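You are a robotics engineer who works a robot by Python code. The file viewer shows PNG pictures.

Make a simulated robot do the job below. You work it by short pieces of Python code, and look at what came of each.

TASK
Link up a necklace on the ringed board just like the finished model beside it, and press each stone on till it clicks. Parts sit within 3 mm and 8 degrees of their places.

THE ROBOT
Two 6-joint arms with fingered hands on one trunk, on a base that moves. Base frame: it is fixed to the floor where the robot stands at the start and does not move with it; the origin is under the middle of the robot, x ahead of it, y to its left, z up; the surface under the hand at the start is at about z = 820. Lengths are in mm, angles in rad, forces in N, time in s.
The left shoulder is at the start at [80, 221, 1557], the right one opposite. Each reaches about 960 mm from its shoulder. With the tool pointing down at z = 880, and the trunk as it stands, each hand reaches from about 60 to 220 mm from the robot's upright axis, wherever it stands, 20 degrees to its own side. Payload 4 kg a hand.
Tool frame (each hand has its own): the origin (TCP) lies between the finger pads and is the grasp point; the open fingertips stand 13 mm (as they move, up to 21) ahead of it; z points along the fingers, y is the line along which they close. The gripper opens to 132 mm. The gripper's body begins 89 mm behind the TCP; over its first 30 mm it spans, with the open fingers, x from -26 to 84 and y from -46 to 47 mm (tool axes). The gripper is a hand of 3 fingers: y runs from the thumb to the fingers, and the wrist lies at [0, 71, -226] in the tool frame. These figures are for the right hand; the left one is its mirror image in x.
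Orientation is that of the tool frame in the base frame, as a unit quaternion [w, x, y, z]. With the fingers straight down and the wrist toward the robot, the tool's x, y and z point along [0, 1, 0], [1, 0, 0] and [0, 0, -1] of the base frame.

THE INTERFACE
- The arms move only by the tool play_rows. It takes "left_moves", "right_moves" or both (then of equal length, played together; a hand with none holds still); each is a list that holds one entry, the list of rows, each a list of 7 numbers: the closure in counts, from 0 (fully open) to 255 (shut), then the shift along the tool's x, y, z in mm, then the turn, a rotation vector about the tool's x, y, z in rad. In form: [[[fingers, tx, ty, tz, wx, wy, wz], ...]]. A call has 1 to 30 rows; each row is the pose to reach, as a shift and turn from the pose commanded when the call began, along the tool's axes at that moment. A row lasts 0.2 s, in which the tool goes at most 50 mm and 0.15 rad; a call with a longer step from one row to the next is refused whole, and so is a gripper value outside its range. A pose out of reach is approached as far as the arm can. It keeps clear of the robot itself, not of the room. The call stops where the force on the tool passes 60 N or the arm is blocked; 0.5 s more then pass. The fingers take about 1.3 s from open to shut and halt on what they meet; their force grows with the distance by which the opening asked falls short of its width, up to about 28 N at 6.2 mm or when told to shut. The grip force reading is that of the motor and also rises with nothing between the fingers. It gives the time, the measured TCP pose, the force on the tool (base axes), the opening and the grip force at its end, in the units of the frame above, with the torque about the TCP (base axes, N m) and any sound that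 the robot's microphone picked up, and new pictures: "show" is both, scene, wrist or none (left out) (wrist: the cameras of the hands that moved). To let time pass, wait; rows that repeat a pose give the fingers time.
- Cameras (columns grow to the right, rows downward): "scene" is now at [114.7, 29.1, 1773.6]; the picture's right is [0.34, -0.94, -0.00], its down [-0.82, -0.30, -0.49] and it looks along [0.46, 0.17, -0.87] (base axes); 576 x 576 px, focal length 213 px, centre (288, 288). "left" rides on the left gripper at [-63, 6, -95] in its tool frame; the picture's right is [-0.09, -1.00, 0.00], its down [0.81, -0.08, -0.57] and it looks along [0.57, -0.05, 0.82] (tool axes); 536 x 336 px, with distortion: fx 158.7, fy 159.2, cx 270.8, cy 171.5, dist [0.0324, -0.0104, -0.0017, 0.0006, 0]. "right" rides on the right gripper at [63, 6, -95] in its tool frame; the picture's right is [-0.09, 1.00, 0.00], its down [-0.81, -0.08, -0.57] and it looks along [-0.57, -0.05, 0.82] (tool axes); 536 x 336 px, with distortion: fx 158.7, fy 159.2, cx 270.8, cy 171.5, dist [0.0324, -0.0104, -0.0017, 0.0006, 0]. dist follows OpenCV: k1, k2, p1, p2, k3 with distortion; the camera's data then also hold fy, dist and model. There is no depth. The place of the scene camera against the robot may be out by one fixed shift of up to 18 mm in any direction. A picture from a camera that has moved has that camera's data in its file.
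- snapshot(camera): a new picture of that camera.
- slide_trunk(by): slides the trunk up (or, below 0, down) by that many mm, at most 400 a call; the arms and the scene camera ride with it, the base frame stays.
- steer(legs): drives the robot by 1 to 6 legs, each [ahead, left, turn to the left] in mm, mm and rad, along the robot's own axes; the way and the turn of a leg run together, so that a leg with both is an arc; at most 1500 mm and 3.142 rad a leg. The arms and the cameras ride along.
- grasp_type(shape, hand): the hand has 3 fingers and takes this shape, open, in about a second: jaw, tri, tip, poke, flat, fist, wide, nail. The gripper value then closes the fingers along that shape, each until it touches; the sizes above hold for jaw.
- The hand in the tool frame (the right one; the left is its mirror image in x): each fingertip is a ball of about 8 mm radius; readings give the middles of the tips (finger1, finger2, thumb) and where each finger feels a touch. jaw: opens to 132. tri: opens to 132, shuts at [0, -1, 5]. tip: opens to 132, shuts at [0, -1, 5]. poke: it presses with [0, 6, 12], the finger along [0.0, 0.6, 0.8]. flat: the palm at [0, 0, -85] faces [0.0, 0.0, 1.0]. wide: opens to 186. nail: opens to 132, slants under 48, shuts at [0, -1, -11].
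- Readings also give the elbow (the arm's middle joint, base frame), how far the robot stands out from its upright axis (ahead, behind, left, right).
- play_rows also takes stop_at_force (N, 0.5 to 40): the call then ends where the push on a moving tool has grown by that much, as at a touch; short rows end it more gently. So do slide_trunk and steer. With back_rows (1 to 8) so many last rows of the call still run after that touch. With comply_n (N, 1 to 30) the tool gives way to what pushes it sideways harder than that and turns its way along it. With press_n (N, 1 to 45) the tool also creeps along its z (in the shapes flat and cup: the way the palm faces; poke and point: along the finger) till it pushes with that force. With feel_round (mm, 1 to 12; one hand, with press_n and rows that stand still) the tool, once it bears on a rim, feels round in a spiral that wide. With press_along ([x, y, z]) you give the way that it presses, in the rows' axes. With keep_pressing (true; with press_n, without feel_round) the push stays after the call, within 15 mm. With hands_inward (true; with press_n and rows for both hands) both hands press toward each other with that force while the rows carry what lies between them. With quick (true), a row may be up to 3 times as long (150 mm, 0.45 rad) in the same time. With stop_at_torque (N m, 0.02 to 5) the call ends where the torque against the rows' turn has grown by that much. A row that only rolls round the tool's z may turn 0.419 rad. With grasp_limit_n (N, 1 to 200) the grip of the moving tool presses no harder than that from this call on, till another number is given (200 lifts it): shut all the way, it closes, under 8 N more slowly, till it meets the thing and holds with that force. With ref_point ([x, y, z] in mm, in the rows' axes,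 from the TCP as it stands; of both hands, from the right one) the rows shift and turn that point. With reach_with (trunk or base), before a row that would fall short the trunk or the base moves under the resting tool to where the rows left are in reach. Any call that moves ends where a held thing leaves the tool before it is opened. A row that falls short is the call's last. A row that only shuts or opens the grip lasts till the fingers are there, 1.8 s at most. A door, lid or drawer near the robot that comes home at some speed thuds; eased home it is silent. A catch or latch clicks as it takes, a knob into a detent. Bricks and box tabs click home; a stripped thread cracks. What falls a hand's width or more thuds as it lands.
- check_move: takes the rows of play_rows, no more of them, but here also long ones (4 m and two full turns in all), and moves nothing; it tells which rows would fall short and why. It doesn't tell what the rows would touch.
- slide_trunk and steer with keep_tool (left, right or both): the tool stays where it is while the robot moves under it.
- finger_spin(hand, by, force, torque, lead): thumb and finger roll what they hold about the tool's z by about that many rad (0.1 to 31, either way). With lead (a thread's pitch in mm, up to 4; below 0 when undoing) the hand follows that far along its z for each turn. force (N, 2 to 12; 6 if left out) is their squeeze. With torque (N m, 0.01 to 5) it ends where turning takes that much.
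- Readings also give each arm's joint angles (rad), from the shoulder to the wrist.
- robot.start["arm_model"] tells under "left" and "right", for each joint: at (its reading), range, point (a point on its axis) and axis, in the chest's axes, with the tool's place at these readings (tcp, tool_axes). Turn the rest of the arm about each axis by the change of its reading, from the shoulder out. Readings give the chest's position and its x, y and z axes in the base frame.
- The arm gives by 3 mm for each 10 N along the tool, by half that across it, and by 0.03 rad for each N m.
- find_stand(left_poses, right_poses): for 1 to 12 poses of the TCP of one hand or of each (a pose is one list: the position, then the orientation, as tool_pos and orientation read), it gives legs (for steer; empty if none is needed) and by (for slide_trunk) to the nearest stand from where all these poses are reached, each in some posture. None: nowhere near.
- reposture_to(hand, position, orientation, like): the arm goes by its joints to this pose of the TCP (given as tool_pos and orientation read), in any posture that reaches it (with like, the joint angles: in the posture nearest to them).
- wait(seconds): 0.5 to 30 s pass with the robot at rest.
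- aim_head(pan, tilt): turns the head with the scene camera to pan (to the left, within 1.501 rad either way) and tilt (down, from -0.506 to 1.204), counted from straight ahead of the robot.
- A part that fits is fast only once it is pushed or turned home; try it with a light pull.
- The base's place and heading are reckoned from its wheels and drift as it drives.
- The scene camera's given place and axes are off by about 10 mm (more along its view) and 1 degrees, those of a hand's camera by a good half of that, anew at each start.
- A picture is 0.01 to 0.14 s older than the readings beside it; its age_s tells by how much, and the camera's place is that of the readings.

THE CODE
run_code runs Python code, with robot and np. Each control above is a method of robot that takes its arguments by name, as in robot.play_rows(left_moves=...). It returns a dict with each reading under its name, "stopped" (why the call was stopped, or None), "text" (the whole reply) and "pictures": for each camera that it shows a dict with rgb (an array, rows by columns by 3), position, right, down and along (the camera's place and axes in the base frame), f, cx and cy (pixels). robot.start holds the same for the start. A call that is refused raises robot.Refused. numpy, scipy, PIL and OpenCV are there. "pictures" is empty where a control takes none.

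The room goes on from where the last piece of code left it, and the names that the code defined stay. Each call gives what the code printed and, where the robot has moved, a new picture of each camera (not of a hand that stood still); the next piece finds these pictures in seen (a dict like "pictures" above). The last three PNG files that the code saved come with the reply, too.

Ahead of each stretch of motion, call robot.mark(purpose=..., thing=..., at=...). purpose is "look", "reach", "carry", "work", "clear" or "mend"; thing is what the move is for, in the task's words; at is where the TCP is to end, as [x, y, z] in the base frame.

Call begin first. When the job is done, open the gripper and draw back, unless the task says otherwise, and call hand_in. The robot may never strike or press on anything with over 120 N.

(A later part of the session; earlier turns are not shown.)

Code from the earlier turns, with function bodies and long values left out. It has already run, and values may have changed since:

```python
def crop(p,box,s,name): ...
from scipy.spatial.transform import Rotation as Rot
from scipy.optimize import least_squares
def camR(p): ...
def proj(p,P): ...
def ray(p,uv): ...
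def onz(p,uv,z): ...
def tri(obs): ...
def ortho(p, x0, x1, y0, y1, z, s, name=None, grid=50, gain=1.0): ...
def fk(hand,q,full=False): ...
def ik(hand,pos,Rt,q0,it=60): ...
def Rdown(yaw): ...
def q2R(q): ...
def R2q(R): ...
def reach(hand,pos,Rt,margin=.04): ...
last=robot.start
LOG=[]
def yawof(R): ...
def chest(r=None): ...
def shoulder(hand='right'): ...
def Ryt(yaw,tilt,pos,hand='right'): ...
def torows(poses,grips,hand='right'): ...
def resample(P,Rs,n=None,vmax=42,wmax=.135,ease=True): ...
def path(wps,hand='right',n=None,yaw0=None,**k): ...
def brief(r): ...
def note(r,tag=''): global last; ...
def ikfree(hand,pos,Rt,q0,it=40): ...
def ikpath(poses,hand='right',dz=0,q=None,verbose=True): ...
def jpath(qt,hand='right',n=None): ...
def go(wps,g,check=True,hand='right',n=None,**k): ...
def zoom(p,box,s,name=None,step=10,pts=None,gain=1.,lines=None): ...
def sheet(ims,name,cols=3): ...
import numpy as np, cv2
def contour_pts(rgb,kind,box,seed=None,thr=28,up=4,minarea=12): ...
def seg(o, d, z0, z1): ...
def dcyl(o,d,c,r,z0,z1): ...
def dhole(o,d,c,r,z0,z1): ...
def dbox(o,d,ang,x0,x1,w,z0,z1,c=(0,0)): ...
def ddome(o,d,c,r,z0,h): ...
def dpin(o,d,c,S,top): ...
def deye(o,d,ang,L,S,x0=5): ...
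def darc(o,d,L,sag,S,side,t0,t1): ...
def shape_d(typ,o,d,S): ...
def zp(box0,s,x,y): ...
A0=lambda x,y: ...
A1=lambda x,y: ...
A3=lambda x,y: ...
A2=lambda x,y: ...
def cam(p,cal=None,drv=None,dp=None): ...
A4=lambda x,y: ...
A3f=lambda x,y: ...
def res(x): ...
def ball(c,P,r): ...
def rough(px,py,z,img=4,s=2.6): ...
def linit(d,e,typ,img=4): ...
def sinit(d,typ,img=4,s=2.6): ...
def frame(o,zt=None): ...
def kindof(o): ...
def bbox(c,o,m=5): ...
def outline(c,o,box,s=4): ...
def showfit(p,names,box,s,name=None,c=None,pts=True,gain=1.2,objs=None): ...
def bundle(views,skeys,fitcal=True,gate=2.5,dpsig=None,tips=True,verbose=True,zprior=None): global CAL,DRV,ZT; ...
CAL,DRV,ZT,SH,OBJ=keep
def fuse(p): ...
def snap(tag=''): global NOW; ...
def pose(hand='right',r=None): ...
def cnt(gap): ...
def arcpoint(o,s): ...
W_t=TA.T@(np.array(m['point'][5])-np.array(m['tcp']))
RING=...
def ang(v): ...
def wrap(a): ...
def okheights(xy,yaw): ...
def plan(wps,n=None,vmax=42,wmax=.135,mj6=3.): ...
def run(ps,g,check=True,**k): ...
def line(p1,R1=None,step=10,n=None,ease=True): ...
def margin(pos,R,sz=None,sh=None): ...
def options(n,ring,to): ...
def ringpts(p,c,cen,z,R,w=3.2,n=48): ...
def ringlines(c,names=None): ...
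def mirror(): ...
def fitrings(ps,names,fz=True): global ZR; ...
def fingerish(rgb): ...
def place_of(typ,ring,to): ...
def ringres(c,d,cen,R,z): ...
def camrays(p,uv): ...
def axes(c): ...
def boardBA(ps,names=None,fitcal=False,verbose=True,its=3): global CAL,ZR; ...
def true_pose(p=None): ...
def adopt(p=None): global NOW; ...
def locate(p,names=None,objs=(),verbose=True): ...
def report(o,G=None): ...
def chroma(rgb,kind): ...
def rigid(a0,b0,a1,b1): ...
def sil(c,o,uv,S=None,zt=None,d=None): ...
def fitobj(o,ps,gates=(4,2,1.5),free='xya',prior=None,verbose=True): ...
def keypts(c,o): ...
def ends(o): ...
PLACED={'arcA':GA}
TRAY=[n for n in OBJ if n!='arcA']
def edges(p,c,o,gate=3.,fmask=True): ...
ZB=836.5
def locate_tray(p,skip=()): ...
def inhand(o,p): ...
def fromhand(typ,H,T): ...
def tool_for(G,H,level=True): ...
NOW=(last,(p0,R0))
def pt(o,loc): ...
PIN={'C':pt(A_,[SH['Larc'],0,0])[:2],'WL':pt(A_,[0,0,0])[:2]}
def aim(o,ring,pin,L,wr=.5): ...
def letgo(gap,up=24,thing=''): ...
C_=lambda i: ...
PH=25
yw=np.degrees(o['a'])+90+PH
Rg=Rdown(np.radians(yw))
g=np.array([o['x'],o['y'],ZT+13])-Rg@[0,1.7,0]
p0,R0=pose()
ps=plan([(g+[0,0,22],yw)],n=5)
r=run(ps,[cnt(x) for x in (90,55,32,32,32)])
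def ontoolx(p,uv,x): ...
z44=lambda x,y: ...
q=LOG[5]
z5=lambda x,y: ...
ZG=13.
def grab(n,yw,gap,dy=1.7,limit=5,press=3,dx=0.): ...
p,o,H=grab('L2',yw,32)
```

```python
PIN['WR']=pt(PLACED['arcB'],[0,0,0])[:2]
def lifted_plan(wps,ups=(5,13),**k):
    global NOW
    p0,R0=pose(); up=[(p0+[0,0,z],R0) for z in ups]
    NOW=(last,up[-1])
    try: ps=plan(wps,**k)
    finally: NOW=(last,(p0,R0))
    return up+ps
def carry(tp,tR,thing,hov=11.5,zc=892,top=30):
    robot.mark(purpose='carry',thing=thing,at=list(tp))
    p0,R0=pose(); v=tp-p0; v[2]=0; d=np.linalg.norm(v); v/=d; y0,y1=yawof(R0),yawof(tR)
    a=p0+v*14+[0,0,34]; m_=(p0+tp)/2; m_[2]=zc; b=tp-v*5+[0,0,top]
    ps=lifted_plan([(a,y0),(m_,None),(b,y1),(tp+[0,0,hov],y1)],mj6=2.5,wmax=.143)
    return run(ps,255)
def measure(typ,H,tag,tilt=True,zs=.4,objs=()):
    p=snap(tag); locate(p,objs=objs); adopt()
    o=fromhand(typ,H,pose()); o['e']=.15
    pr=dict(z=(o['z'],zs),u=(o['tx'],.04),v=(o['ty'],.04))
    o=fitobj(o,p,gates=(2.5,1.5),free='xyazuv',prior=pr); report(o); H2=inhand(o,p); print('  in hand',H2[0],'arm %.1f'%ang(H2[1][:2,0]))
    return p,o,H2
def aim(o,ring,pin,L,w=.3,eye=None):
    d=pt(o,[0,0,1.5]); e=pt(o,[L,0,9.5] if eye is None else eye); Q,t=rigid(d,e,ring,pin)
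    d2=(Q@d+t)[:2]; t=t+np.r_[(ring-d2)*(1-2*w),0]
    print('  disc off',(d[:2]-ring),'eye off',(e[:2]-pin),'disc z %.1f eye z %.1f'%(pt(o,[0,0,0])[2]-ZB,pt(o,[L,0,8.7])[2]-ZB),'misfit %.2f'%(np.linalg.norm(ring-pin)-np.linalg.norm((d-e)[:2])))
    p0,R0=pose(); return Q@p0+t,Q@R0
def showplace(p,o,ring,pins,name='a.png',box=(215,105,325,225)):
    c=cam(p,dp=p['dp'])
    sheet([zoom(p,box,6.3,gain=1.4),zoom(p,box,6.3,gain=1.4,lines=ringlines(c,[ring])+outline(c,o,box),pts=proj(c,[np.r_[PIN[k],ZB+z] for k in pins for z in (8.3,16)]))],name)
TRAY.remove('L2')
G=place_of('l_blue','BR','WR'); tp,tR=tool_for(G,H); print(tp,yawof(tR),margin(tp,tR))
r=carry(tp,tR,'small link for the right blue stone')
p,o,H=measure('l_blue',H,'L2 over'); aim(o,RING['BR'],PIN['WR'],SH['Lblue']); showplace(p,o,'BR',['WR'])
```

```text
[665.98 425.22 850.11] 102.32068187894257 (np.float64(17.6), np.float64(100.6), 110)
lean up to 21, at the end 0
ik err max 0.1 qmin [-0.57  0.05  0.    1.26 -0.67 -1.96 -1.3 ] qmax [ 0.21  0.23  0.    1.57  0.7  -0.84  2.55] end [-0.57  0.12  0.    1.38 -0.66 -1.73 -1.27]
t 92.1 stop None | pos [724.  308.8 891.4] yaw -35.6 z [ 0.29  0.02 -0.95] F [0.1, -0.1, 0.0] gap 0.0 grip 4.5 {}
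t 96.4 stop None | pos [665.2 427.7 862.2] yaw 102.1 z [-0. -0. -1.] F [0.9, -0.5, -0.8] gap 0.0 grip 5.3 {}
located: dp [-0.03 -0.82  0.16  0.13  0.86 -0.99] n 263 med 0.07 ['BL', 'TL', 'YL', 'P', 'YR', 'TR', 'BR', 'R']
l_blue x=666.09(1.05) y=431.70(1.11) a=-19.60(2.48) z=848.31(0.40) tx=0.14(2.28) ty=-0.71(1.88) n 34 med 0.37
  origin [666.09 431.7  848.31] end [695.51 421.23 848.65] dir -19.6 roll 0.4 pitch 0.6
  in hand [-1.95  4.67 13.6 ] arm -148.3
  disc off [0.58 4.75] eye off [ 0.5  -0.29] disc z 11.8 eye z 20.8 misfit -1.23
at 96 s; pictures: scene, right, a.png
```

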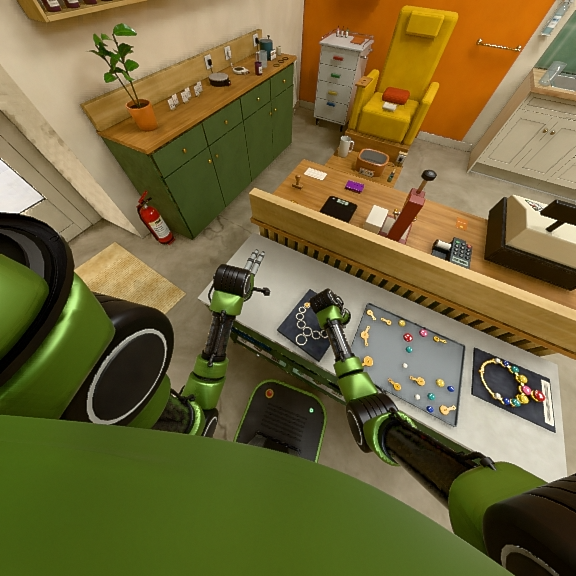

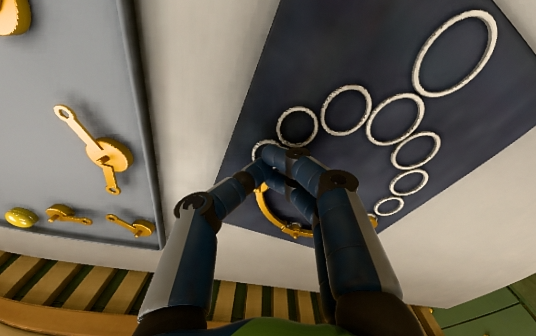

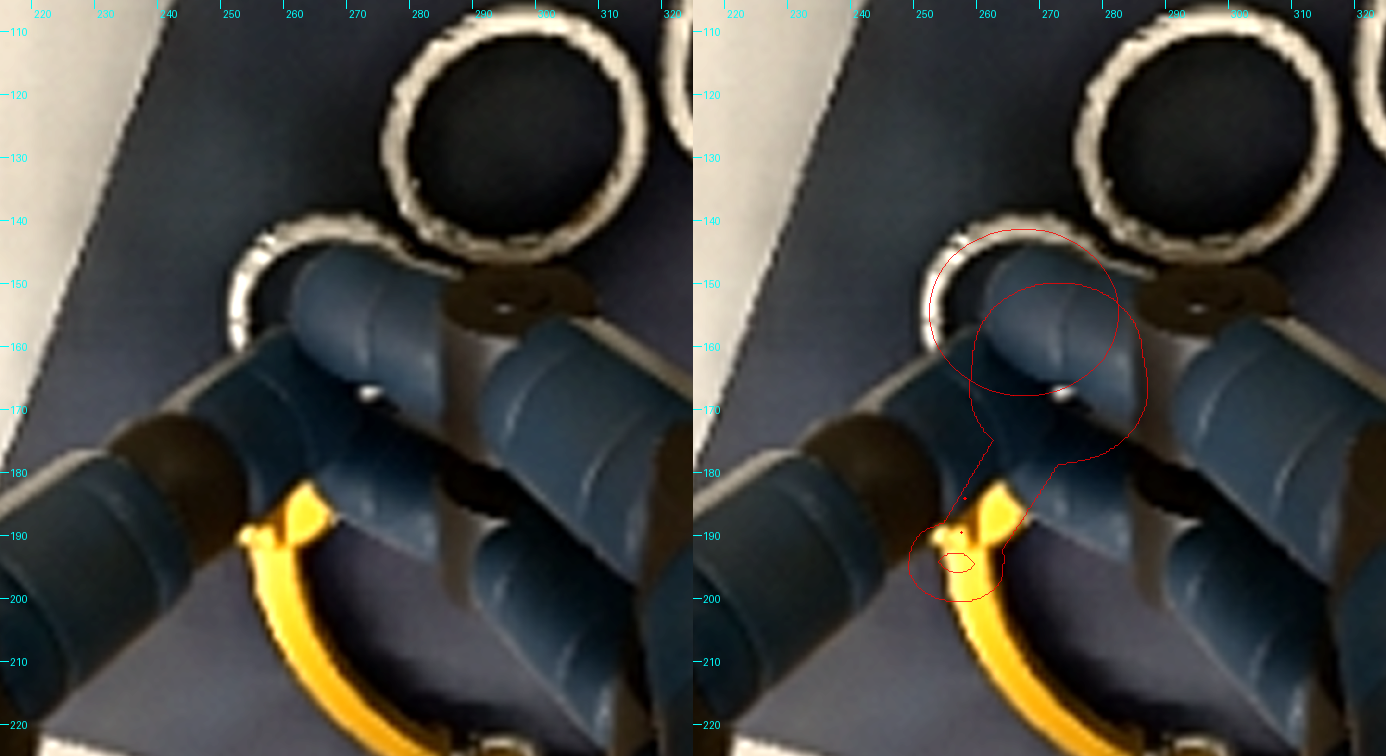

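```python
TRAY.append('L2'); o=dict(OBJ['L2'],x=781.6,y=188.3,a=np.radians(80.7)); OBJ['L2']=o
def approach(n,yw,gap,thing,dy=1.7,hov=21,zc=895,purpose='reach',up=True):
    o=OBJ[n]; Rg=Rdown(np.radians(yw)); g=np.array([o['x'],o['y'],ZT+ZG+.5])-Rg@[0,dy,0]
    robot.mark(purpose=purpose,thing=thing,at=list(g))
    p0,R0=pose(); v=g-p0; v[2]=0; v/=np.linalg.norm(v)
    a=p0+v*12; a[2]=max(p0[2]+6,878); m_=(p0+g)/2; m_[2]=zc
    ps=plan([(a,yawof(R0)),(m_,None),(g-v*8+[0,0,hov+16],yw),(g+[0,0,hov],yw)],mj6=2.5,wmax=.143)
    r=run(ps,cnt(gap))
    p=snap(n+' hover'); locate_tray(p,[n]); adopt()
    old=OBJ[n]; OBJ[n]=fitobj(old,p,free='xya' if old['typ'][0]!='s' else 'xy')
    print('  moved by',round(np.hypot(OBJ[n]['x']-old['x'],OBJ[n]['y']-old['y']),1))
    return p
yw=80.7+90-10
p=approach('L2',yw,32,'small link for the right blue stone',purpose='mend')
showfit(p,['L2'],(200,100,340,220),7,'a.png',pts=False,gain=1.3)
```

```text
ik err max 0.1 qmin [-0.54  0.04  0.    1.34 -0.7  -1.75 -2.88] qmax [ 0.13  0.15  0.    1.57 -0.17 -0.81 -1.32] end [ 0.13  0.15  0.    1.34 -0.17 -0.81 -2.88]
t 98.9 stop None | pos [785.1 187.4 859.6] yaw 160.9 z [-0.  0. -1.] F [0.2, -0.2, -0.3] gap 31.3 grip 0.1 {}
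located: dp [ 0.14 -1.19 -0.08  0.93  1.05  0.93] n 284 med 0.09 []
l_blue x=782.23(0.10) y=187.15(0.11) a=81.36(0.35) n 131 med 0.16
  moved by 1.3
at 99 s; pictures: scene, right, a.png
```

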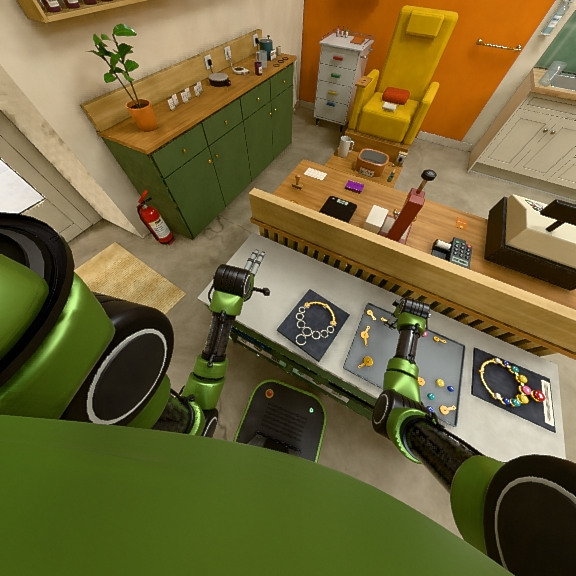

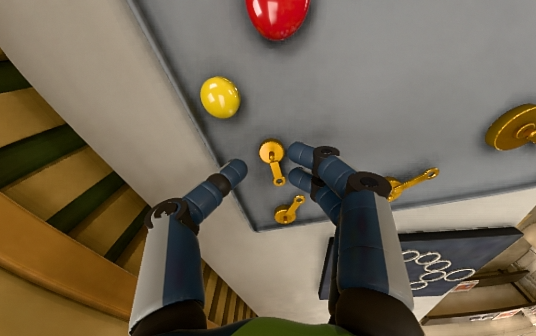

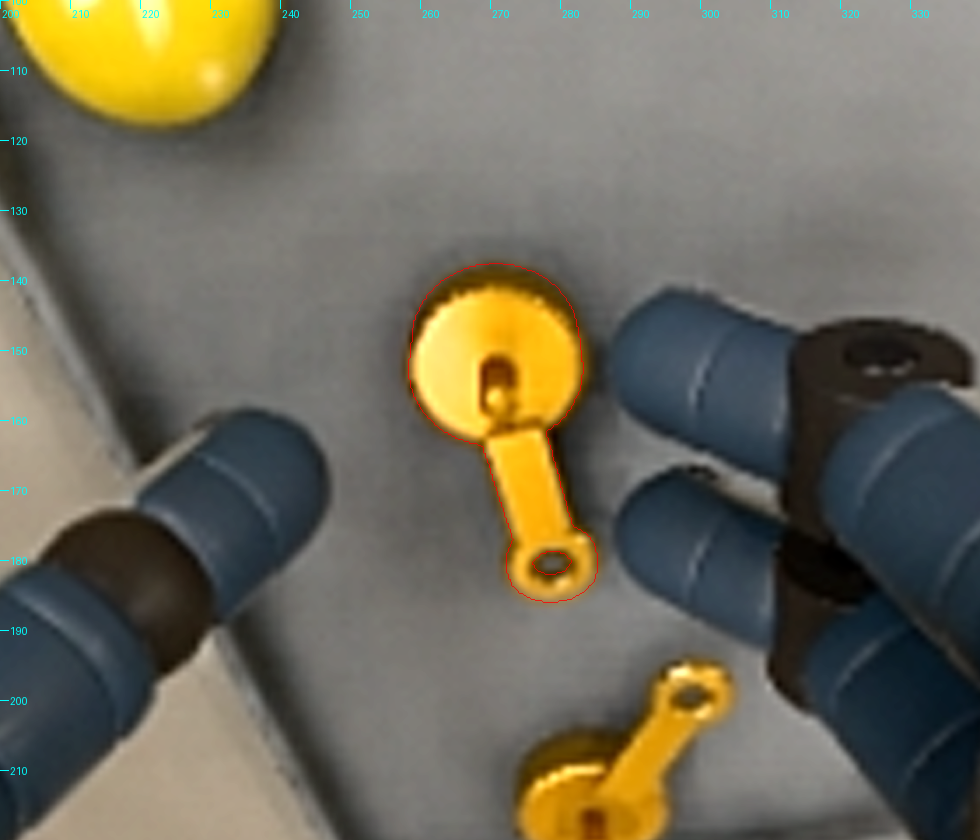

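```python
def grab(n,yw,gap,dy=1.7,limit=5,press=3,dx=0.,lift=True):
    o=OBJ[n]; Rg=Rdown(np.radians(yw)); g=np.array([o['x'],o['y'],ZT+ZG+.3])-Rg@[dx,dy,0]
    r=run(line(g,Rg,step=10),cnt(gap),check=False)
    r=run([pose()]*4,[cnt(gap)]+[255]*3,check=False,press_n=press,grasp_limit_n=limit)
    if r['right_grasp_force']<.7*limit: r=run([pose()]*2,255,check=False)
    p=snap(n+' shut'); print(r['right_fingertips'])
    locate_tray(p,[n]); adopt(); print(pose()[0])
    o=fitobj(OBJ[n],p,free='xya' if o['typ'][0]!='s' else 'xy'); H=inhand(o,p); print('in hand',H[0],'arm %.1f'%ang(H[1][:2,0]))
    if lift and r['right_grasp_force']>.6*limit:
        p0,R0=pose(); r=run([(p0+[0,0,z],R0) for z in (4,11)],255,check=False); print(r['right_fingertips'])
        p2=snap(n+' lifted'); locate_tray(p2,[n]); adopt()
        sheet([showfit(p,[o],(220,120,330,230),6,pts=False,gain=1.3),showfit(p2,[fromhand(o['typ'],H,pose())],(220,120,330,230),6,pts=False,gain=1.3)],'a.png')
    else: showfit(p,[o],(220,120,330,230),6,'a.png',pts=False,gain=1.3)
    return p,o,H
p,o,H=grab('L2',yw,31)
```

```text
t 100.0 stop None | pos [783.5 188.1 839.4] yaw 160.9 z [ 0.  0. -1.] F [-0.5, 0.0, 2.9] gap 31.4 grip 0.0 {'right_touch': [None, None, [-0.2, -27.5, 15.4]]}
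t 101.5 stop None | pos [782.1 187.7 838.8] yaw 160.9 z [ 0.  0. -1.] F [-0.5, 1.3, 1.2] gap 15.2 grip 4.8 {'right_touch': [[7.5, 11.0, 7.9], [-8.2, 10.2, 6.4], [0.0, -10.2, 6.4]]}
[[12.0, 14.9, 4.7], [-11.6, 15.3, 5.1], [0.5, -15.2, 3.9]]
located: dp [ 0.23 -0.23  0.31  0.14  1.8   1.57] n 291 med 0.11 []
[782.19 186.59 839.39]
l_blue x=780.77(0.15) y=187.71(0.11) a=80.34(0.41) n 99 med 0.19
in hand [-0.59  1.72 13.88] arm 170.5
t 102.3 stop None | pos [781.2 186.6 849.2] yaw 160.9 z [ 0.  0. -1.] F [0.4, 0.8, -0.2] gap 15.2 grip 5.6 {'right_touch': [[7.5, 10.1, 6.0], [-7.8, 10.3, 5.7], [-0.7, -9.8, 6.1]]}
[[12.0, 14.9, 4.7], [-11.6, 15.3, 5.1], [0.5, -15.2, 3.9]]
located: dp [ 0.28 -0.05 -0.72  0.37  1.18  0.72] n 301 med 0.10 []
at 102 s; pictures: scene, right, a.png
```

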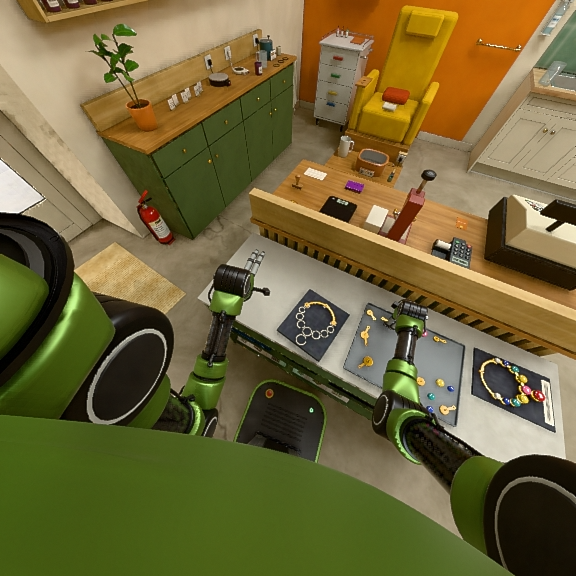

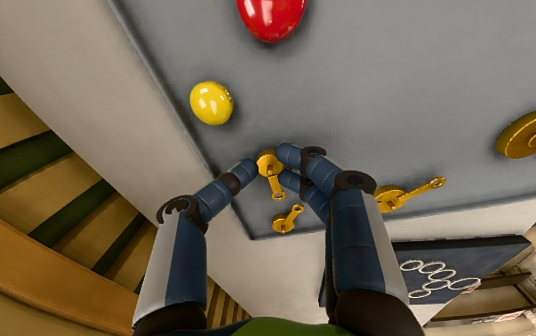

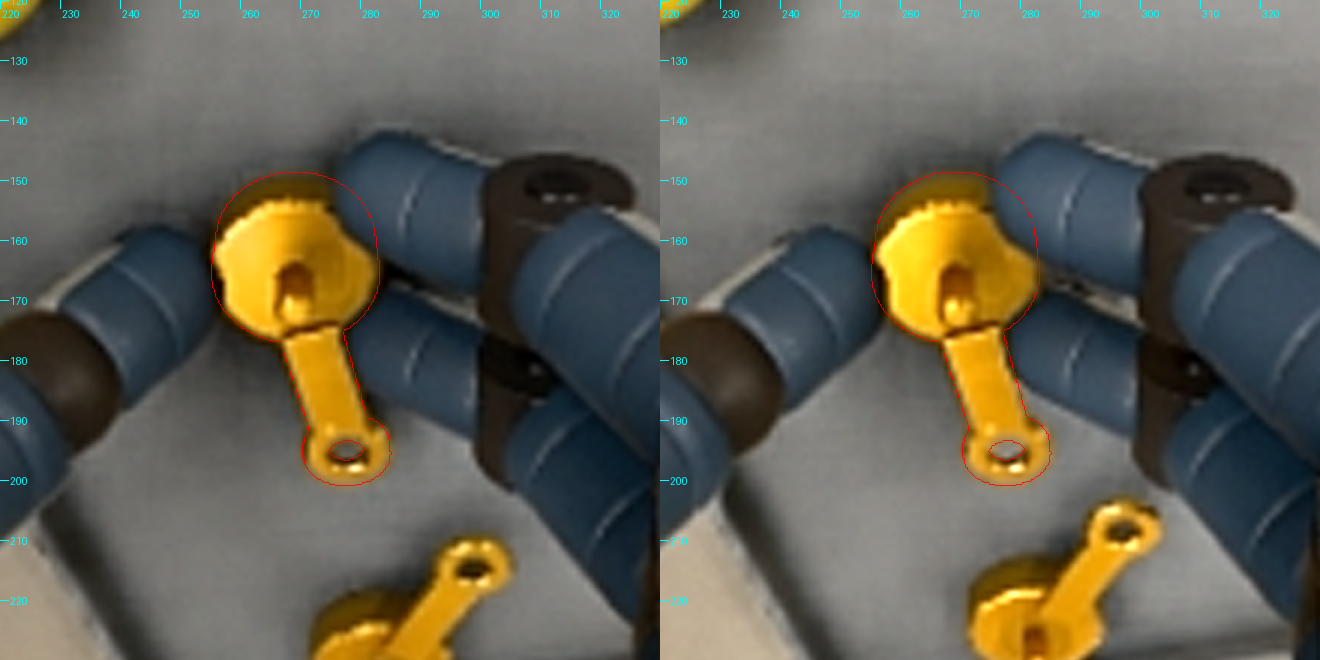

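```python
TRAY.remove('L2')
def okh(tp,tR,hov=12):
    out=[sz for sz in range(1380,1586,5) if all(min(np.array(margin(tp+[0,0,z],tR,sz))-[1.5,1,8])>0 for z in (0,hov))]
    return (out[0],out[-1]) if out else None
def trunk_to(sz):
    by=round(sz-shoulder()[2]); r=note(robot.slide_trunk(by=by)); return r
def carry(tp,tR,thing,hov=11.5,zc=892,top=30):
    robot.mark(purpose='carry',thing=thing,at=list(tp))
    p0,R0=pose(); v=tp-p0; v[2]=0; d=np.linalg.norm(v); v/=d; y0,y1=yawof(R0),yawof(tR)
    w=[]
    if p0[2]<868: w.append((np.r_[(p0+v*12)[:2],872],y0))
    m_=(p0+tp)/2; m_[2]=max(zc,tp[2]+top+8); b=tp-v*5+[0,0,top]
    return run(plan(w+[(m_,None),(b,y1),(tp+[0,0,hov],y1)],mj6=2.5,wmax=.143),255)
G=place_of('l_blue','BR','WR'); tp,tR=tool_for(G,H); print(tp,yawof(tR),margin(tp,tR),okh(tp,tR),shoulder())
robot.mark(purpose='carry',thing='small link for the right blue stone',at=list(tp))
lo,hi=okh(tp,tR)
if shoulder()[2]<lo+3: trunk_to(lo+8)
r=carry(tp,tR,'small link for the right blue stone')
assert r['right_finger_gap']>10
p,o,H=measure('l_blue',H,'L2 over'); aim(o,RING['BR'],PIN['WR'],SH['Lblue']); showplace(p,o,'BR',['WR'])
```

```text
[664.33 425.55 850.38] 69.62502821966397 (np.float64(2.7), np.float64(127.3), 87) (1525, 1585) [ 285.31  273.49 1518.47]
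t 103.1 stop None | pos [782.  186.8 864. ] yaw 160.9 z [ 0.  0. -1.] F [0.8, -0.5, -0.4] gap 15.2 grip 4.9 {'right_touch': [[6.6, 9.6, 5.5], [-8.0, 10.0, 5.9], [-0.6, -9.8, 5.4]]}
lean up to 3, at the end 0
ik err max 0.1 qmin [-0.52  0.06  0.    1.19 -0.7  -1.97 -2.82] qmax [ 0.09  0.23  0.    1.48 -0.2  -0.82 -0.77] end [-0.52  0.23  0.    1.19 -0.47 -1.95 -0.77]
t 105.6 stop stopped in row 11 (right hand): the held thing left the tool; the commanded pose is now the measured one | pos [697.9 358.  889.4] yaw 94.4 z [ 0.01 -0.   -1.  ] F [0.5, 1.0, 0.5] gap 0.1 grip 2.8 {}
  >> ['stopped in row 11 (right hand): the held thing left the tool; the commanded pose is now the measured one']
Traceback (most recent call last):
  File "code65", line 20, in <module>
    assert r['right_finger_gap']>10
           ^^^^^^^^^^^^^^^^^^^^^^^^
AssertionError
at 106 s; pictures: scene, right, left
```

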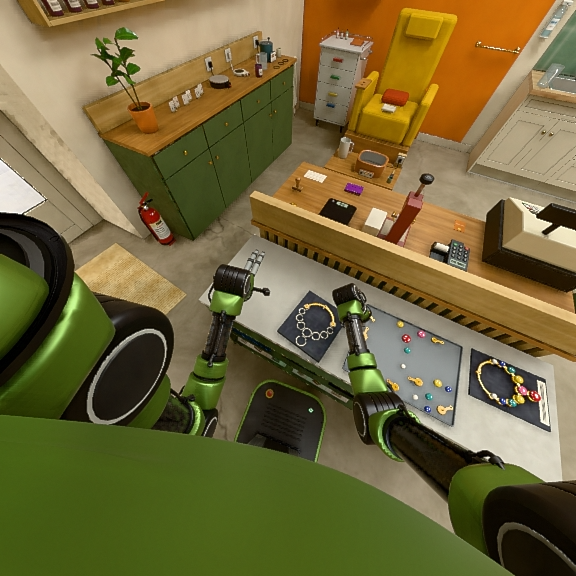

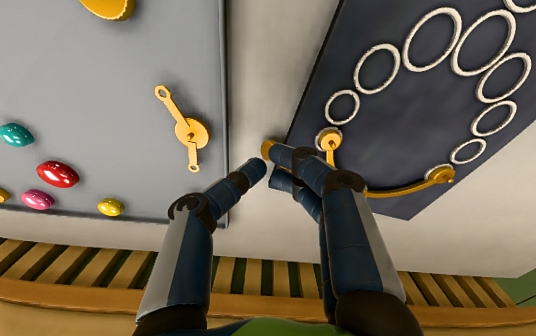

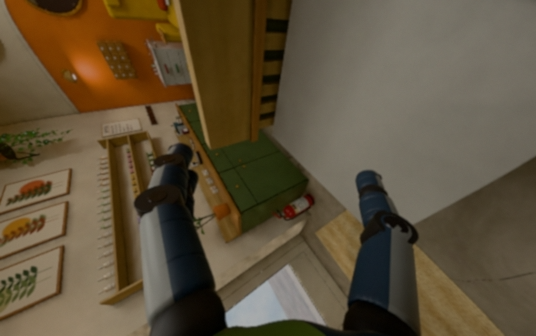

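```python
print(last['text'])
p=snap('L2 dropped'); locate(p); adopt()
zoom(p,(220,100,330,210),9,'a.png',gain=1.3)
ortho(seen['scene'],560,860,250,520,826,3.5,'b.png')
print(onz(cam(p,dp=p['dp']),(269,149),828))
```

```text
clock: 105.6
left_tool_pos: [687.1, 756.4, 1097.2]
left_orientation: [0.291, 0.632, 0.617, 0.368]
left_force: [-0.4, -0.5, 0.1]
left_moment: [0.01, -0.01, 0.0]
left_finger_gap: 131.7
left_grasp_force: 0.2
left_shape: jaw
left_fingertips: [[-12.1, 73.7, 5.3], [11.5, 74.1, 4.9], [-0.4, -74.2, 3.9]]
left_joint angles: [0.091, -0.321, 0.0, 2.349, -0.094, -1.745, -0.08]
left_elbow: [213.6, 710.5, 1164.7]
right_tool_pos: [697.9, 358.0, 889.4]
right_orientation: [0.003, -0.038, 0.999, -0.002]
right_force: [0.5, 1.0, 0.5]
right_moment: [0.01, 0.03, 0.01]
right_finger_gap: 0.1
right_grasp_force: 2.8
right_shape: jaw
right_fingertips: [[11.7, 8.7, 5.3], [-12.1, 7.9, 4.8], [0.4, -8.0, 4.1]]
right_joint angles: [-0.389, 0.138, 0.0, 1.393, -0.677, -1.721, -1.316]
right_elbow: [372.6, 306.5, 1168.1]
right joints allow a turn about the tool's z of: [0.524, -1.571]
trunk travel left (down, up): [-786.0, 54.0]
robot x, y, heading: [213.3, 493.0, -0.025]
stands out: [534.0, 290.0, 299.0, 314.0]
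chest position: [215.2, 497.8, 1534.3]
chest axes: [[0.9998, -0.021, -0.0015], [0.021, 0.9998, -0.0002], [0.0015, 0.0002, 1.0]]
head pan, tilt: [0.349, 1.054]
stopped in row 11 (right hand): the held thing left the tool; the commanded pose is now the measured one
located: dp [ 0.09  2.31 -0.19 -0.59 -1.03  6.03] n 271 med 0.22 ['BL', 'TL', 'YL', 'P', 'YR', 'TR', 'BR']
[712.13 361.23 828.  ]
at 106 s; pictures: a.png, b.png
```

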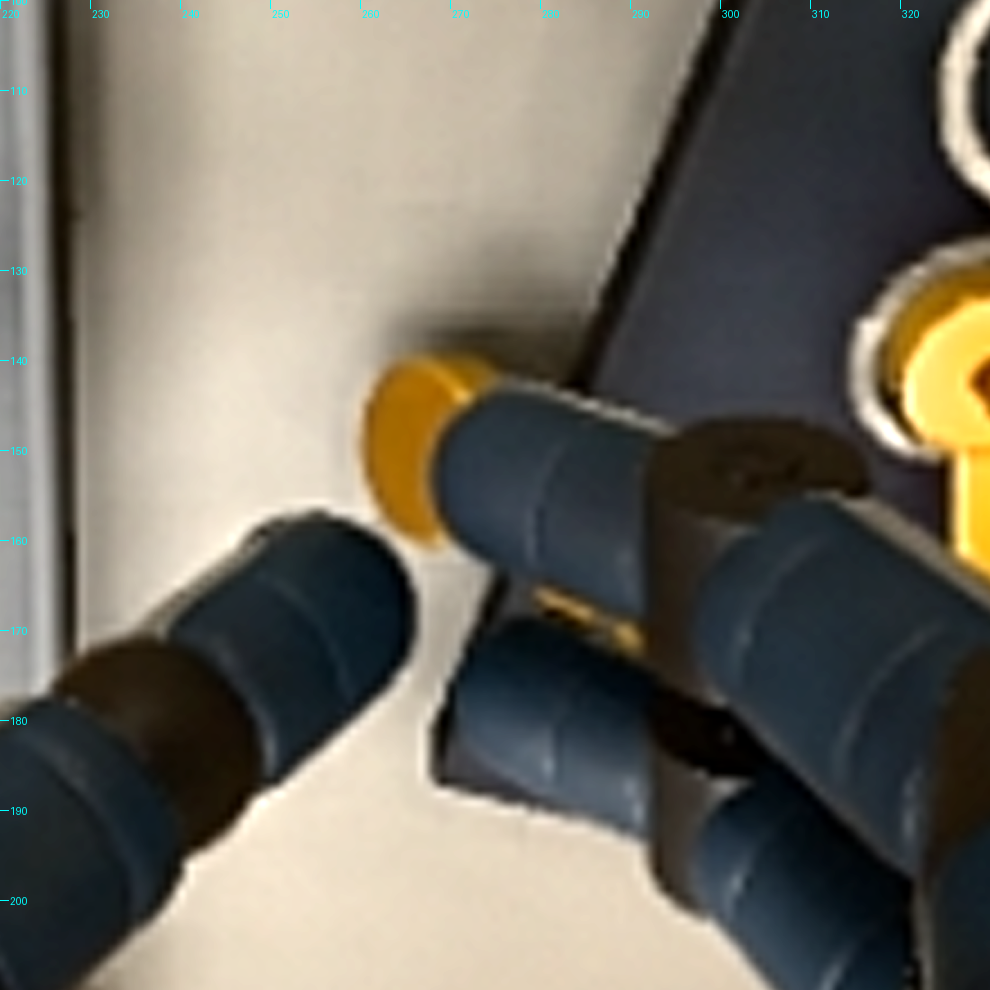

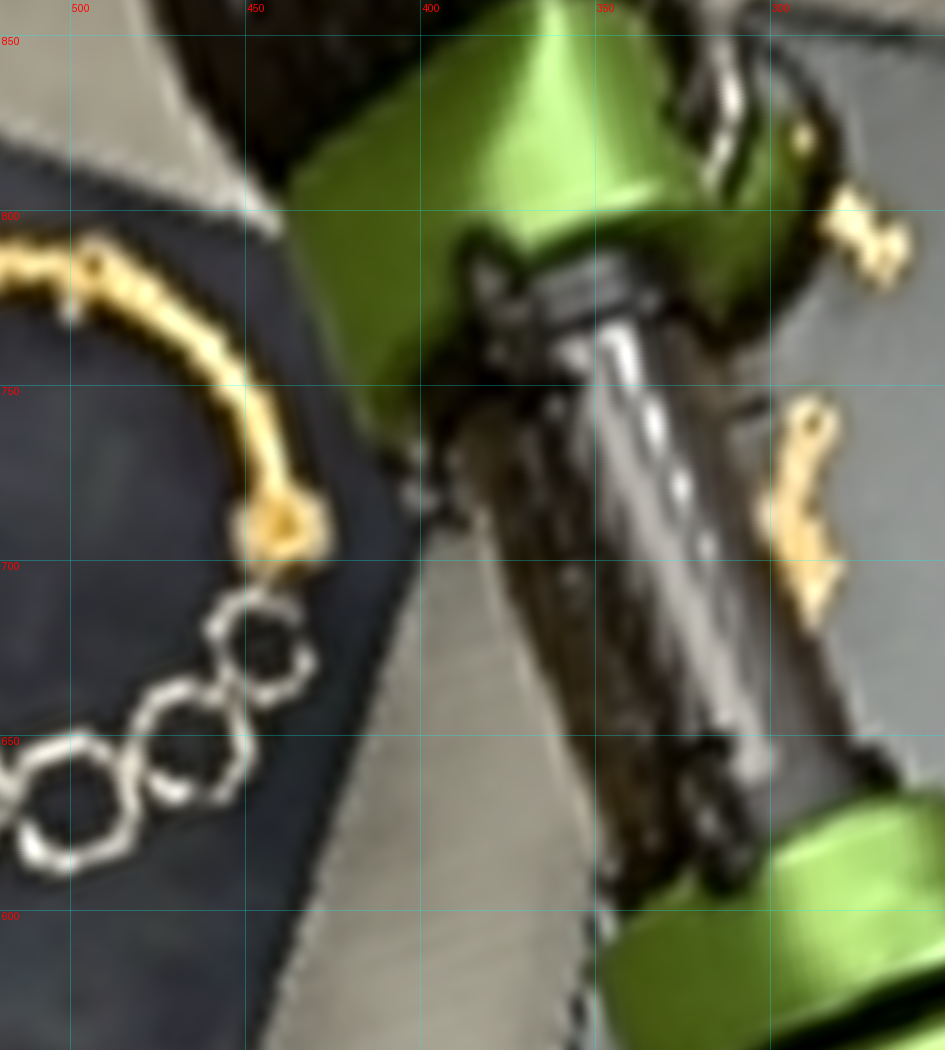

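```python
NOW=(last,p['T']); p.pop('dp')
robot.mark(purpose='mend',thing='small link for the right blue stone',at=[712,362,872])
p0,R0=pose()
r=run(line([706,362,874],R0,n=3),cnt(62),grasp_limit_n=12)
p=snap('L2 look'); locate(p); adopt()
zoom(p,(235,105,325,195),12,'a.png',gain=1.3)
```

```text
ik err max 0.1 qmin [-0.39  0.15  0.    1.3  -0.67 -1.71 -1.3 ] qmax [-0.39  0.17  0.    1.36 -0.67 -1.68 -1.28] end [-0.39  0.17  0.    1.3  -0.67 -1.68 -1.28]
t 106.7 stop None | pos [706.1 359.8 873.7] yaw 94.6 z [ 0.   -0.01 -1.  ] F [-0.7, 0.2, -0.3] gap 61.7 grip 0.1 {}
located: dp [-0.02  0.39  1.03 -1.35  0.39 -0.23] n 220 med 0.06 ['BL', 'TL', 'YL', 'P', 'YR', 'TR', 'BR']
at 107 s; pictures: scene, right, a.png
```

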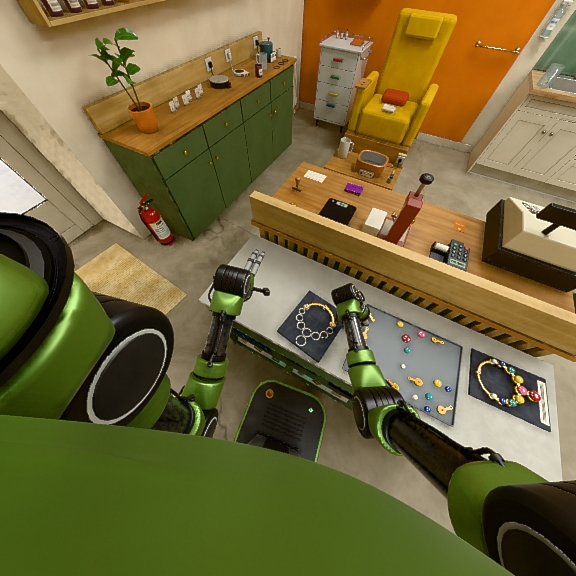

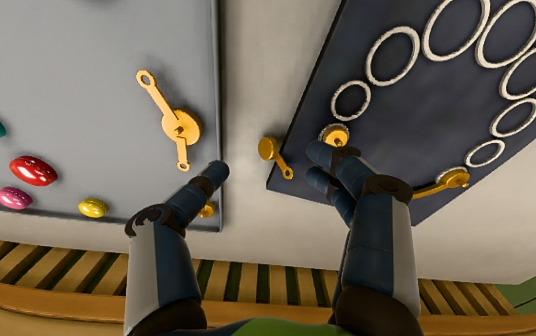

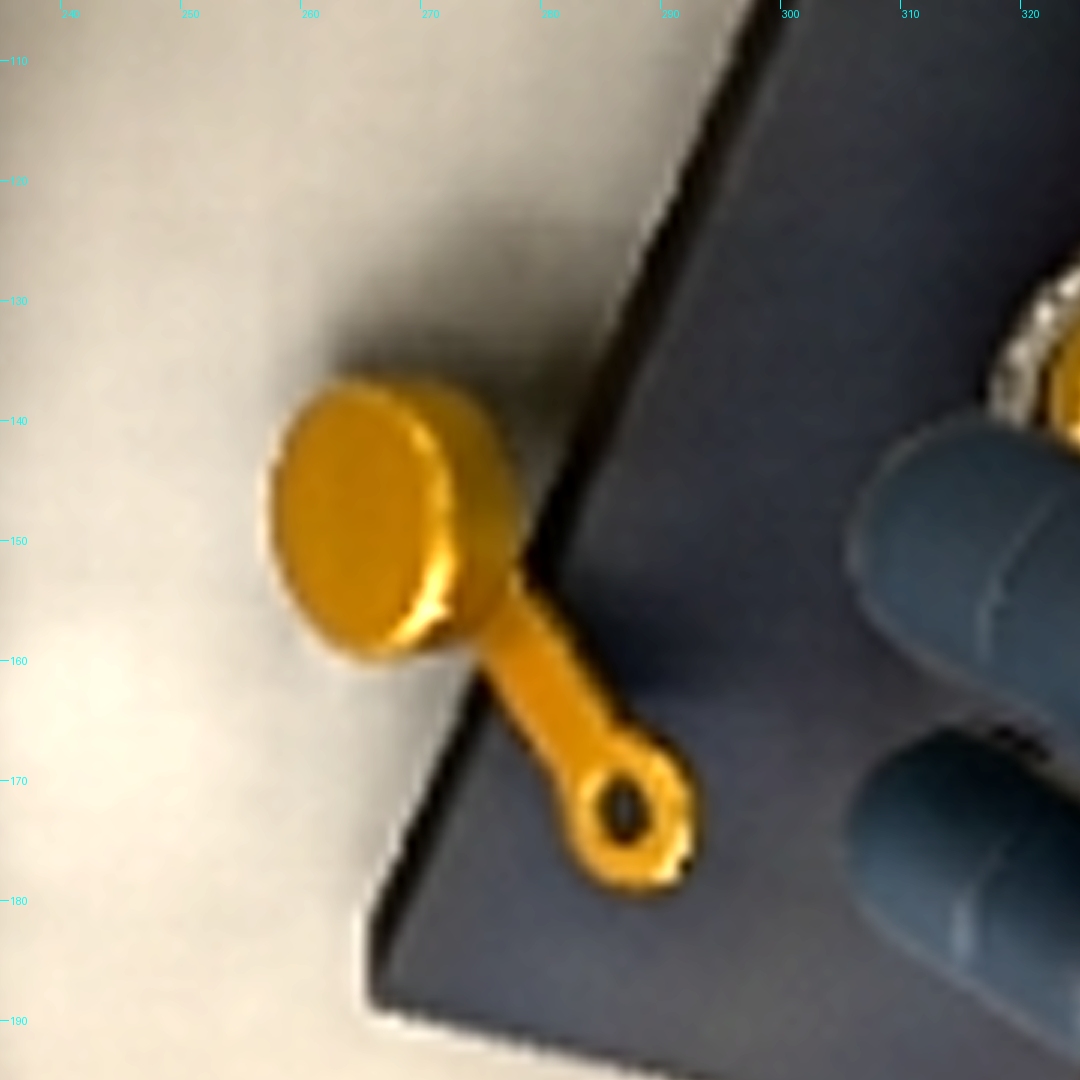

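```python
c=cam(p,dp=p['dp']); tp_,tR_=pose(); print(tp_)
# board edge and table height
e1=onz(c,(235+760/12,105),ZB); e2=onz(c,(235+375/12,105+1003/12),ZB); print('board edge',e1,e2)
cb=cam(p,dp=p['dp']); print('corner foot',[onz(c,(235+370/12,105+925/12),z) for z in (820,821,822,823)])
def obj_from(t,R,typ):
    z=R[:,2]; w=np.cross([0,0,1],z); w=w/np.linalg.norm(w)*np.arccos(np.clip(z[2],-1,1)); F=Rot.from_rotvec(w).as_matrix().T@R
    return dict(typ=typ,x=t[0],y=t[1],z=t[2],a=np.arctan2(F[1,0],F[0,0]),tx=w[0],ty=w[1])
z12=lambda x,y:np.array([235+x/12,105+y/12])
rimpts=np.array([z12(*q) for q in [(355,383),(290,425),(268,495),(285,590),(330,645),(375,660),(430,620),(450,520),(425,425)]])
eyec=z12(628,808)
def f(x):
    R=Rot.from_rotvec(x[3:]).as_matrix(); t=x[:3]; d=ray(c,rimpts)@R; o_=R.T@(c['position']-t)
    P=o_+d*((.3-o_[2])/d[:,2])[:,None]
    return np.r_[np.linalg.norm(P[:,:2],axis=1)-11.1,proj(c,t+R@[31.1,0,9.7])-eyec,(t[2]-835)*.3]
best=[]
for th in (120,140):
    n=np.array([0.2,1,0])*np.sin(np.radians(th)); n[2]=np.cos(np.radians(th)); n/=np.linalg.norm(n); a_=np.array([.7,.5,.5]); a_-=n*(a_@n); a_/=np.linalg.norm(a_)
    s=least_squares(f,np.r_[712,360,835,Rot.from_matrix(np.array([a_,np.cross(n,a_),n]).T).as_rotvec()]); print(s.cost,s.x)
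R=Rot.from_rotvec(s.x[3:]).as_matrix(); fo=obj_from(s.x[:3],R,'l_blue')
fo=fitobj(fo,p,gates=(2.5,1.5),free='xyazuv')
def describe(fo):
    t,R=frame(fo); th=np.linspace(0,2*np.pi,72); rim=np.array([t+R@[11.1*np.cos(a),11.1*np.sin(a),8.3] for a in th])
    print('origin',t,'arm',R[:,0],'width',R[:,1],'pin',R[:,2],'\n eye',t+R@[31.1,0,9.7],'pin tip',t+R@[0,0,15.2],'lowest rim',rim[rim[:,2].argmin()])
describe(fo)
showfit(p,[fo],(235,115,315,195),12,'a.png',pts=False)
```

```text
[706.17 361.55 874.49]
board edge [668.38 386.89 836.5 ] [759.62 359.44 836.5 ]
corner foot [array([763.53, 358.51, 820.  ]), array([762.7 , 358.55, 821.  ]), array([761.88, 358.58, 822.  ]), array([761.05, 358.62, 823.  ])]
0.14871233360570965 [708.91 358.26 834.58  -2.16  -1.12  -0.84]
0.14871233360562922 [708.91 358.26 834.58  -2.16  -1.12  -0.84]
l_blue x=710.65(0.59) y=358.49(0.13) a=-90.89(3.87) z=831.36(0.96) tx=-123.07(2.26) ty=41.98(3.69) n 127 med 0.19
origin [710.65 358.49 831.36] arm [0.49 0.48 0.73] width [ 0.84 -0.49 -0.24] pin [ 0.25  0.72 -0.64] 
 eye [728.27 380.44 847.77] pin tip [714.41 369.51 821.58] lowest rim [710.36 357.76 817.52]
at 107 s; pictures: a.png
```

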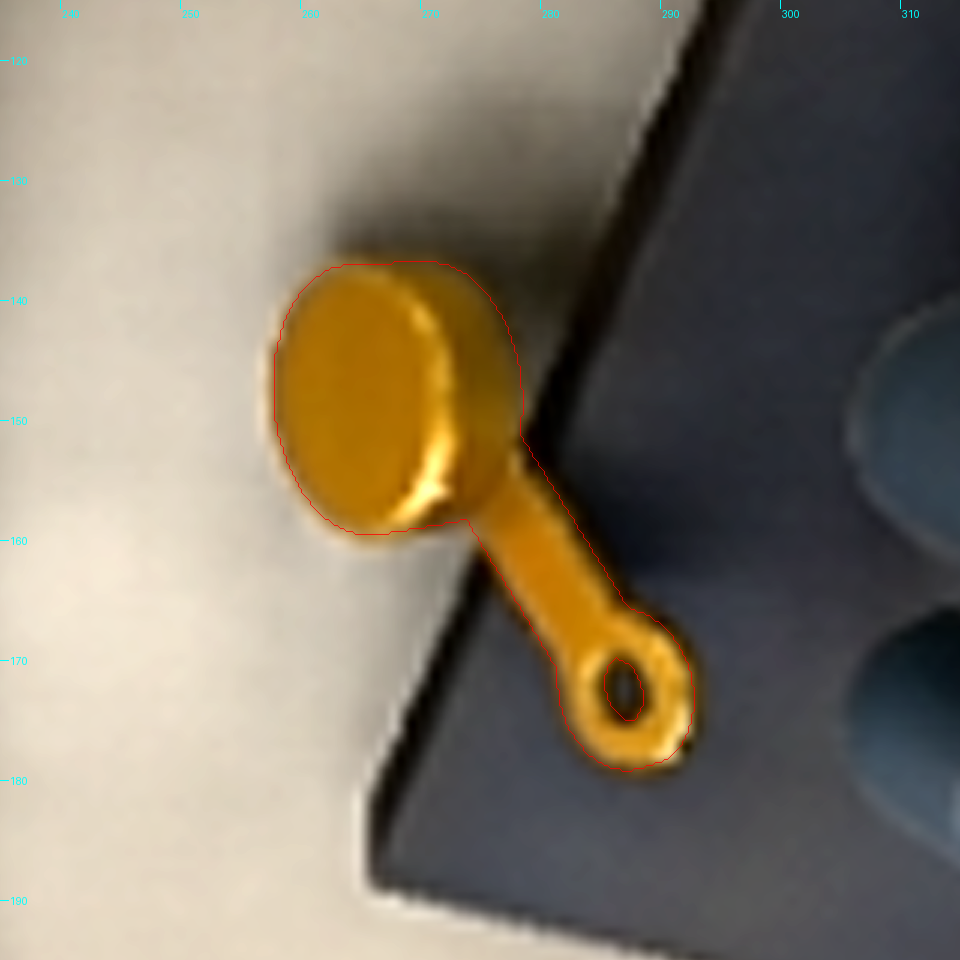

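```python
ZTAB=822.6
for it in range(3):
    t,R=frame(fo); low=t[2]+8.3*R[2,2]-11.1*np.sqrt(1-R[2,2]**2)
    fo=fitobj(dict(fo),p,gates=(2.5,1.5),free='xyazuve',prior=dict(z=(t[2]+ZTAB-low,.1)),verbose=False)
describe(fo); print(fo['e'])
t,R=frame(fo); EYE=t+R@[31.1,0,9.7]
def Raz(az,el):
    a,e=np.radians([az,el]); y=np.array([np.cos(a)*np.cos(e),np.sin(a)*np.cos(e),np.sin(e)]); x=np.array([-np.sin(a),np.cos(a),0]); return np.array([x,y,np.cross(x,y)]).T
for az in (70,76,82):
    for el in (-22,-28):
        Rg=Raz(az,el); g=EYE-Rg@[0,-1,4.8]; print(az,el,g,margin(g,Rg),margin(g-Rg@[0,0,25],Rg),'finger bottom',(g+Rg@[0,13,5])[2]-9,'dip',(g+Rg@[12,27,-16]),'pip',g+Rg@[12,38,-48])
for az in (120,135,150):
    Rs=Raz(az,54); print(az,margin(np.array([690,190,866.]),Rs),np.array([690,190,866.])+Rs@W_t)
```

```text
origin [707.61 358.39 836.45] arm [0.43 0.45 0.78] width [ 0.86 -0.48 -0.19] pin [ 0.29  0.75 -0.6 ] 
 eye [723.72 379.82 854.96] pin tip [711.98 369.8  827.41] lowest rim [707.44 358.52 822.6 ]
-0.4556028287314869
70 -22 [724.65 382.38 859.04] (-9, -9, np.float64(-12.337339949867669)) (-9, -9, np.float64(-2.347008941814238)) finger bottom 840.5324095182923 dip [723.99 415.64 863.76] pip [731.58 436.49 889.31]
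70 -28 [724.79 382.77 858.73] (-9, -9, np.float64(-33.97440398477124)) (-9, -9, np.float64(-26.061487714276268)) finger bottom 839.213147199454 dip [724.24 416.33 860.18] pip [732.7  439.57 883.27]
76 -22 [724.38 382.46 859.04] (-9, -9, np.float64(-3.8997114201903287)) (np.float64(5.5), np.float64(127.9), 7) finger bottom 840.5324095182923 dip [720.24 415.47 863.76] pip [725.61 437.   889.31]
76 -28 [724.48 382.86 858.73] (-9, -9, np.float64(-24.77286555964281)) (-9, -9, np.float64(-16.12022655333749)) finger bottom 839.213147199454 dip [720.42 416.19 860.18] pip [726.4  440.19 883.27]
82 -22 [724.1  382.52 859.04] (np.float64(11.5), np.float64(126.7), 5) (np.float64(5.9), np.float64(121.6), 16) finger bottom 840.5324095182923 dip [716.53 414.91 863.76] pip [719.62 436.88 889.31]
82 -28 [724.16 382.92 858.73] (-9, -9, np.float64(-14.928180041925543)) (-9, -9, np.float64(-5.471384119390223)) finger bottom 839.213147199454 dip [716.64 415.64 860.18] pip [720.08 440.14 883.27]
120 (np.float64(35.5), np.float64(25.9), 21) [ 760.51   67.94 1055.78]
135 (np.float64(39.3), np.float64(14.6), 7) [ 789.7    90.35 1055.78]
150 (-9, -9, np.float64(-2.2366314434274273)) [ 812.09  119.55 1055.78]
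at 107 s; pictures: none, as the robot has not moved
```

```python
Rg=Raz(78,-25); g=EYE-Rg@[0,-1,4.8]
for sz in (1480,1490,1500): print(sz,margin(g,Rg,sz),margin(g-Rg@[0,0,22],Rg,sz),margin(g+[0,0,30],Rg,sz),margin(*pose(),sz))
robot.mark(purpose='mend',thing='small link for the right blue stone',at=list(g))
r=note(robot.slide_trunk(by=-36,keep_tool='right'))
p0,R0=pose(); pre=g-Rg@[0,0,20]
ps=resample([p0,(p0+pre)/2+[0,0,6],pre],[R0,Rot.from_matrix(np.array([R0,Rg])).mean().as_matrix(),Rg],n=6)
r=run(ps,[cnt(x) for x in (50,35,22,12,12,12)])
pa=snap('L2 eye pre'); locate(pa); adopt(); print(pose()[0],pre)
fo2=fitobj(fo,[p,pa],gates=(3,2,1.5),free='xyazuve'); describe(fo2)
showfit(pa,[fo2],(225,105,325,215),10,'a.png',pts=False)
```

```text
1480 (np.float64(-1.3), np.float64(119.1), 24) (np.float64(-4.4), np.float64(116.2), 32) (np.float64(-5.9), np.float64(112.7), 43) (np.float64(11.5), np.float64(92.1), 142)
1490 (np.float64(0.6), np.float64(121.5), 18) (np.float64(-2.8), np.float64(118.4), 26) (np.float64(-4.5), np.float64(114.8), 37) (np.float64(12.8), np.float64(93.2), 136)
1500 (np.float64(2.8), np.float64(124.2), 11) (np.float64(-1.0), np.float64(120.7), 19) (np.float64(-3.0), np.float64(116.9), 30) (np.float64(14.1), np.float64(94.3), 129)
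t 107.8 stop None | pos [706.1 359.8 874.1] yaw 94.7 z [ 0.01 -0.01 -1.  ] F [0.5, 0.1, 0.4] gap 61.7 grip 0.1 {}
ik err max 0.1 qmin [-0.55  0.19  0.    0.68 -0.85 -2.03 -1.32] qmax [-0.42  0.56  0.    1.39 -0.72 -1.81 -0.9 ] end [-0.55  0.56  0.    0.68 -0.84 -2.03 -0.9 ]
t 109.6 stop None | pos [726.4 389.4 876.8] yaw 79.6 z [-0.07 -0.38 -0.92] F [-0.5, -0.5, -0.2] gap 12.8 grip 0.1 {}
  >> ['right hand out of reach, approached as far as the arm can: row 6 (row 6: joint 5 at its end (1 is at the shoulder); short by 3.0 mm and 0.035 rad)']
located: dp [-0.32  0.41 -0.09 -0.34 -0.25  0.08] n 51 med 0.07 ['TR', 'BR']
[725.79 390.15 876.33] [726.09 390.96 877.02]
l_blue x=708.18(0.15) y=358.52(0.10) a=-98.26(1.64) z=835.39(0.21) tx=-118.92(0.90) ty=48.62(1.97) e=-0.46(0.07) n 175 med 0.20
origin [708.18 358.52 835.39] arm [0.45 0.47 0.76] width [ 0.84 -0.51 -0.19] pin [ 0.3   0.72 -0.62] 
 eye [725.11 380.09 852.98] pin tip [712.68 369.54 825.93] lowest rim [707.79 358.24 821.54]
at 110 s; pictures: scene, right, left, a.png
```

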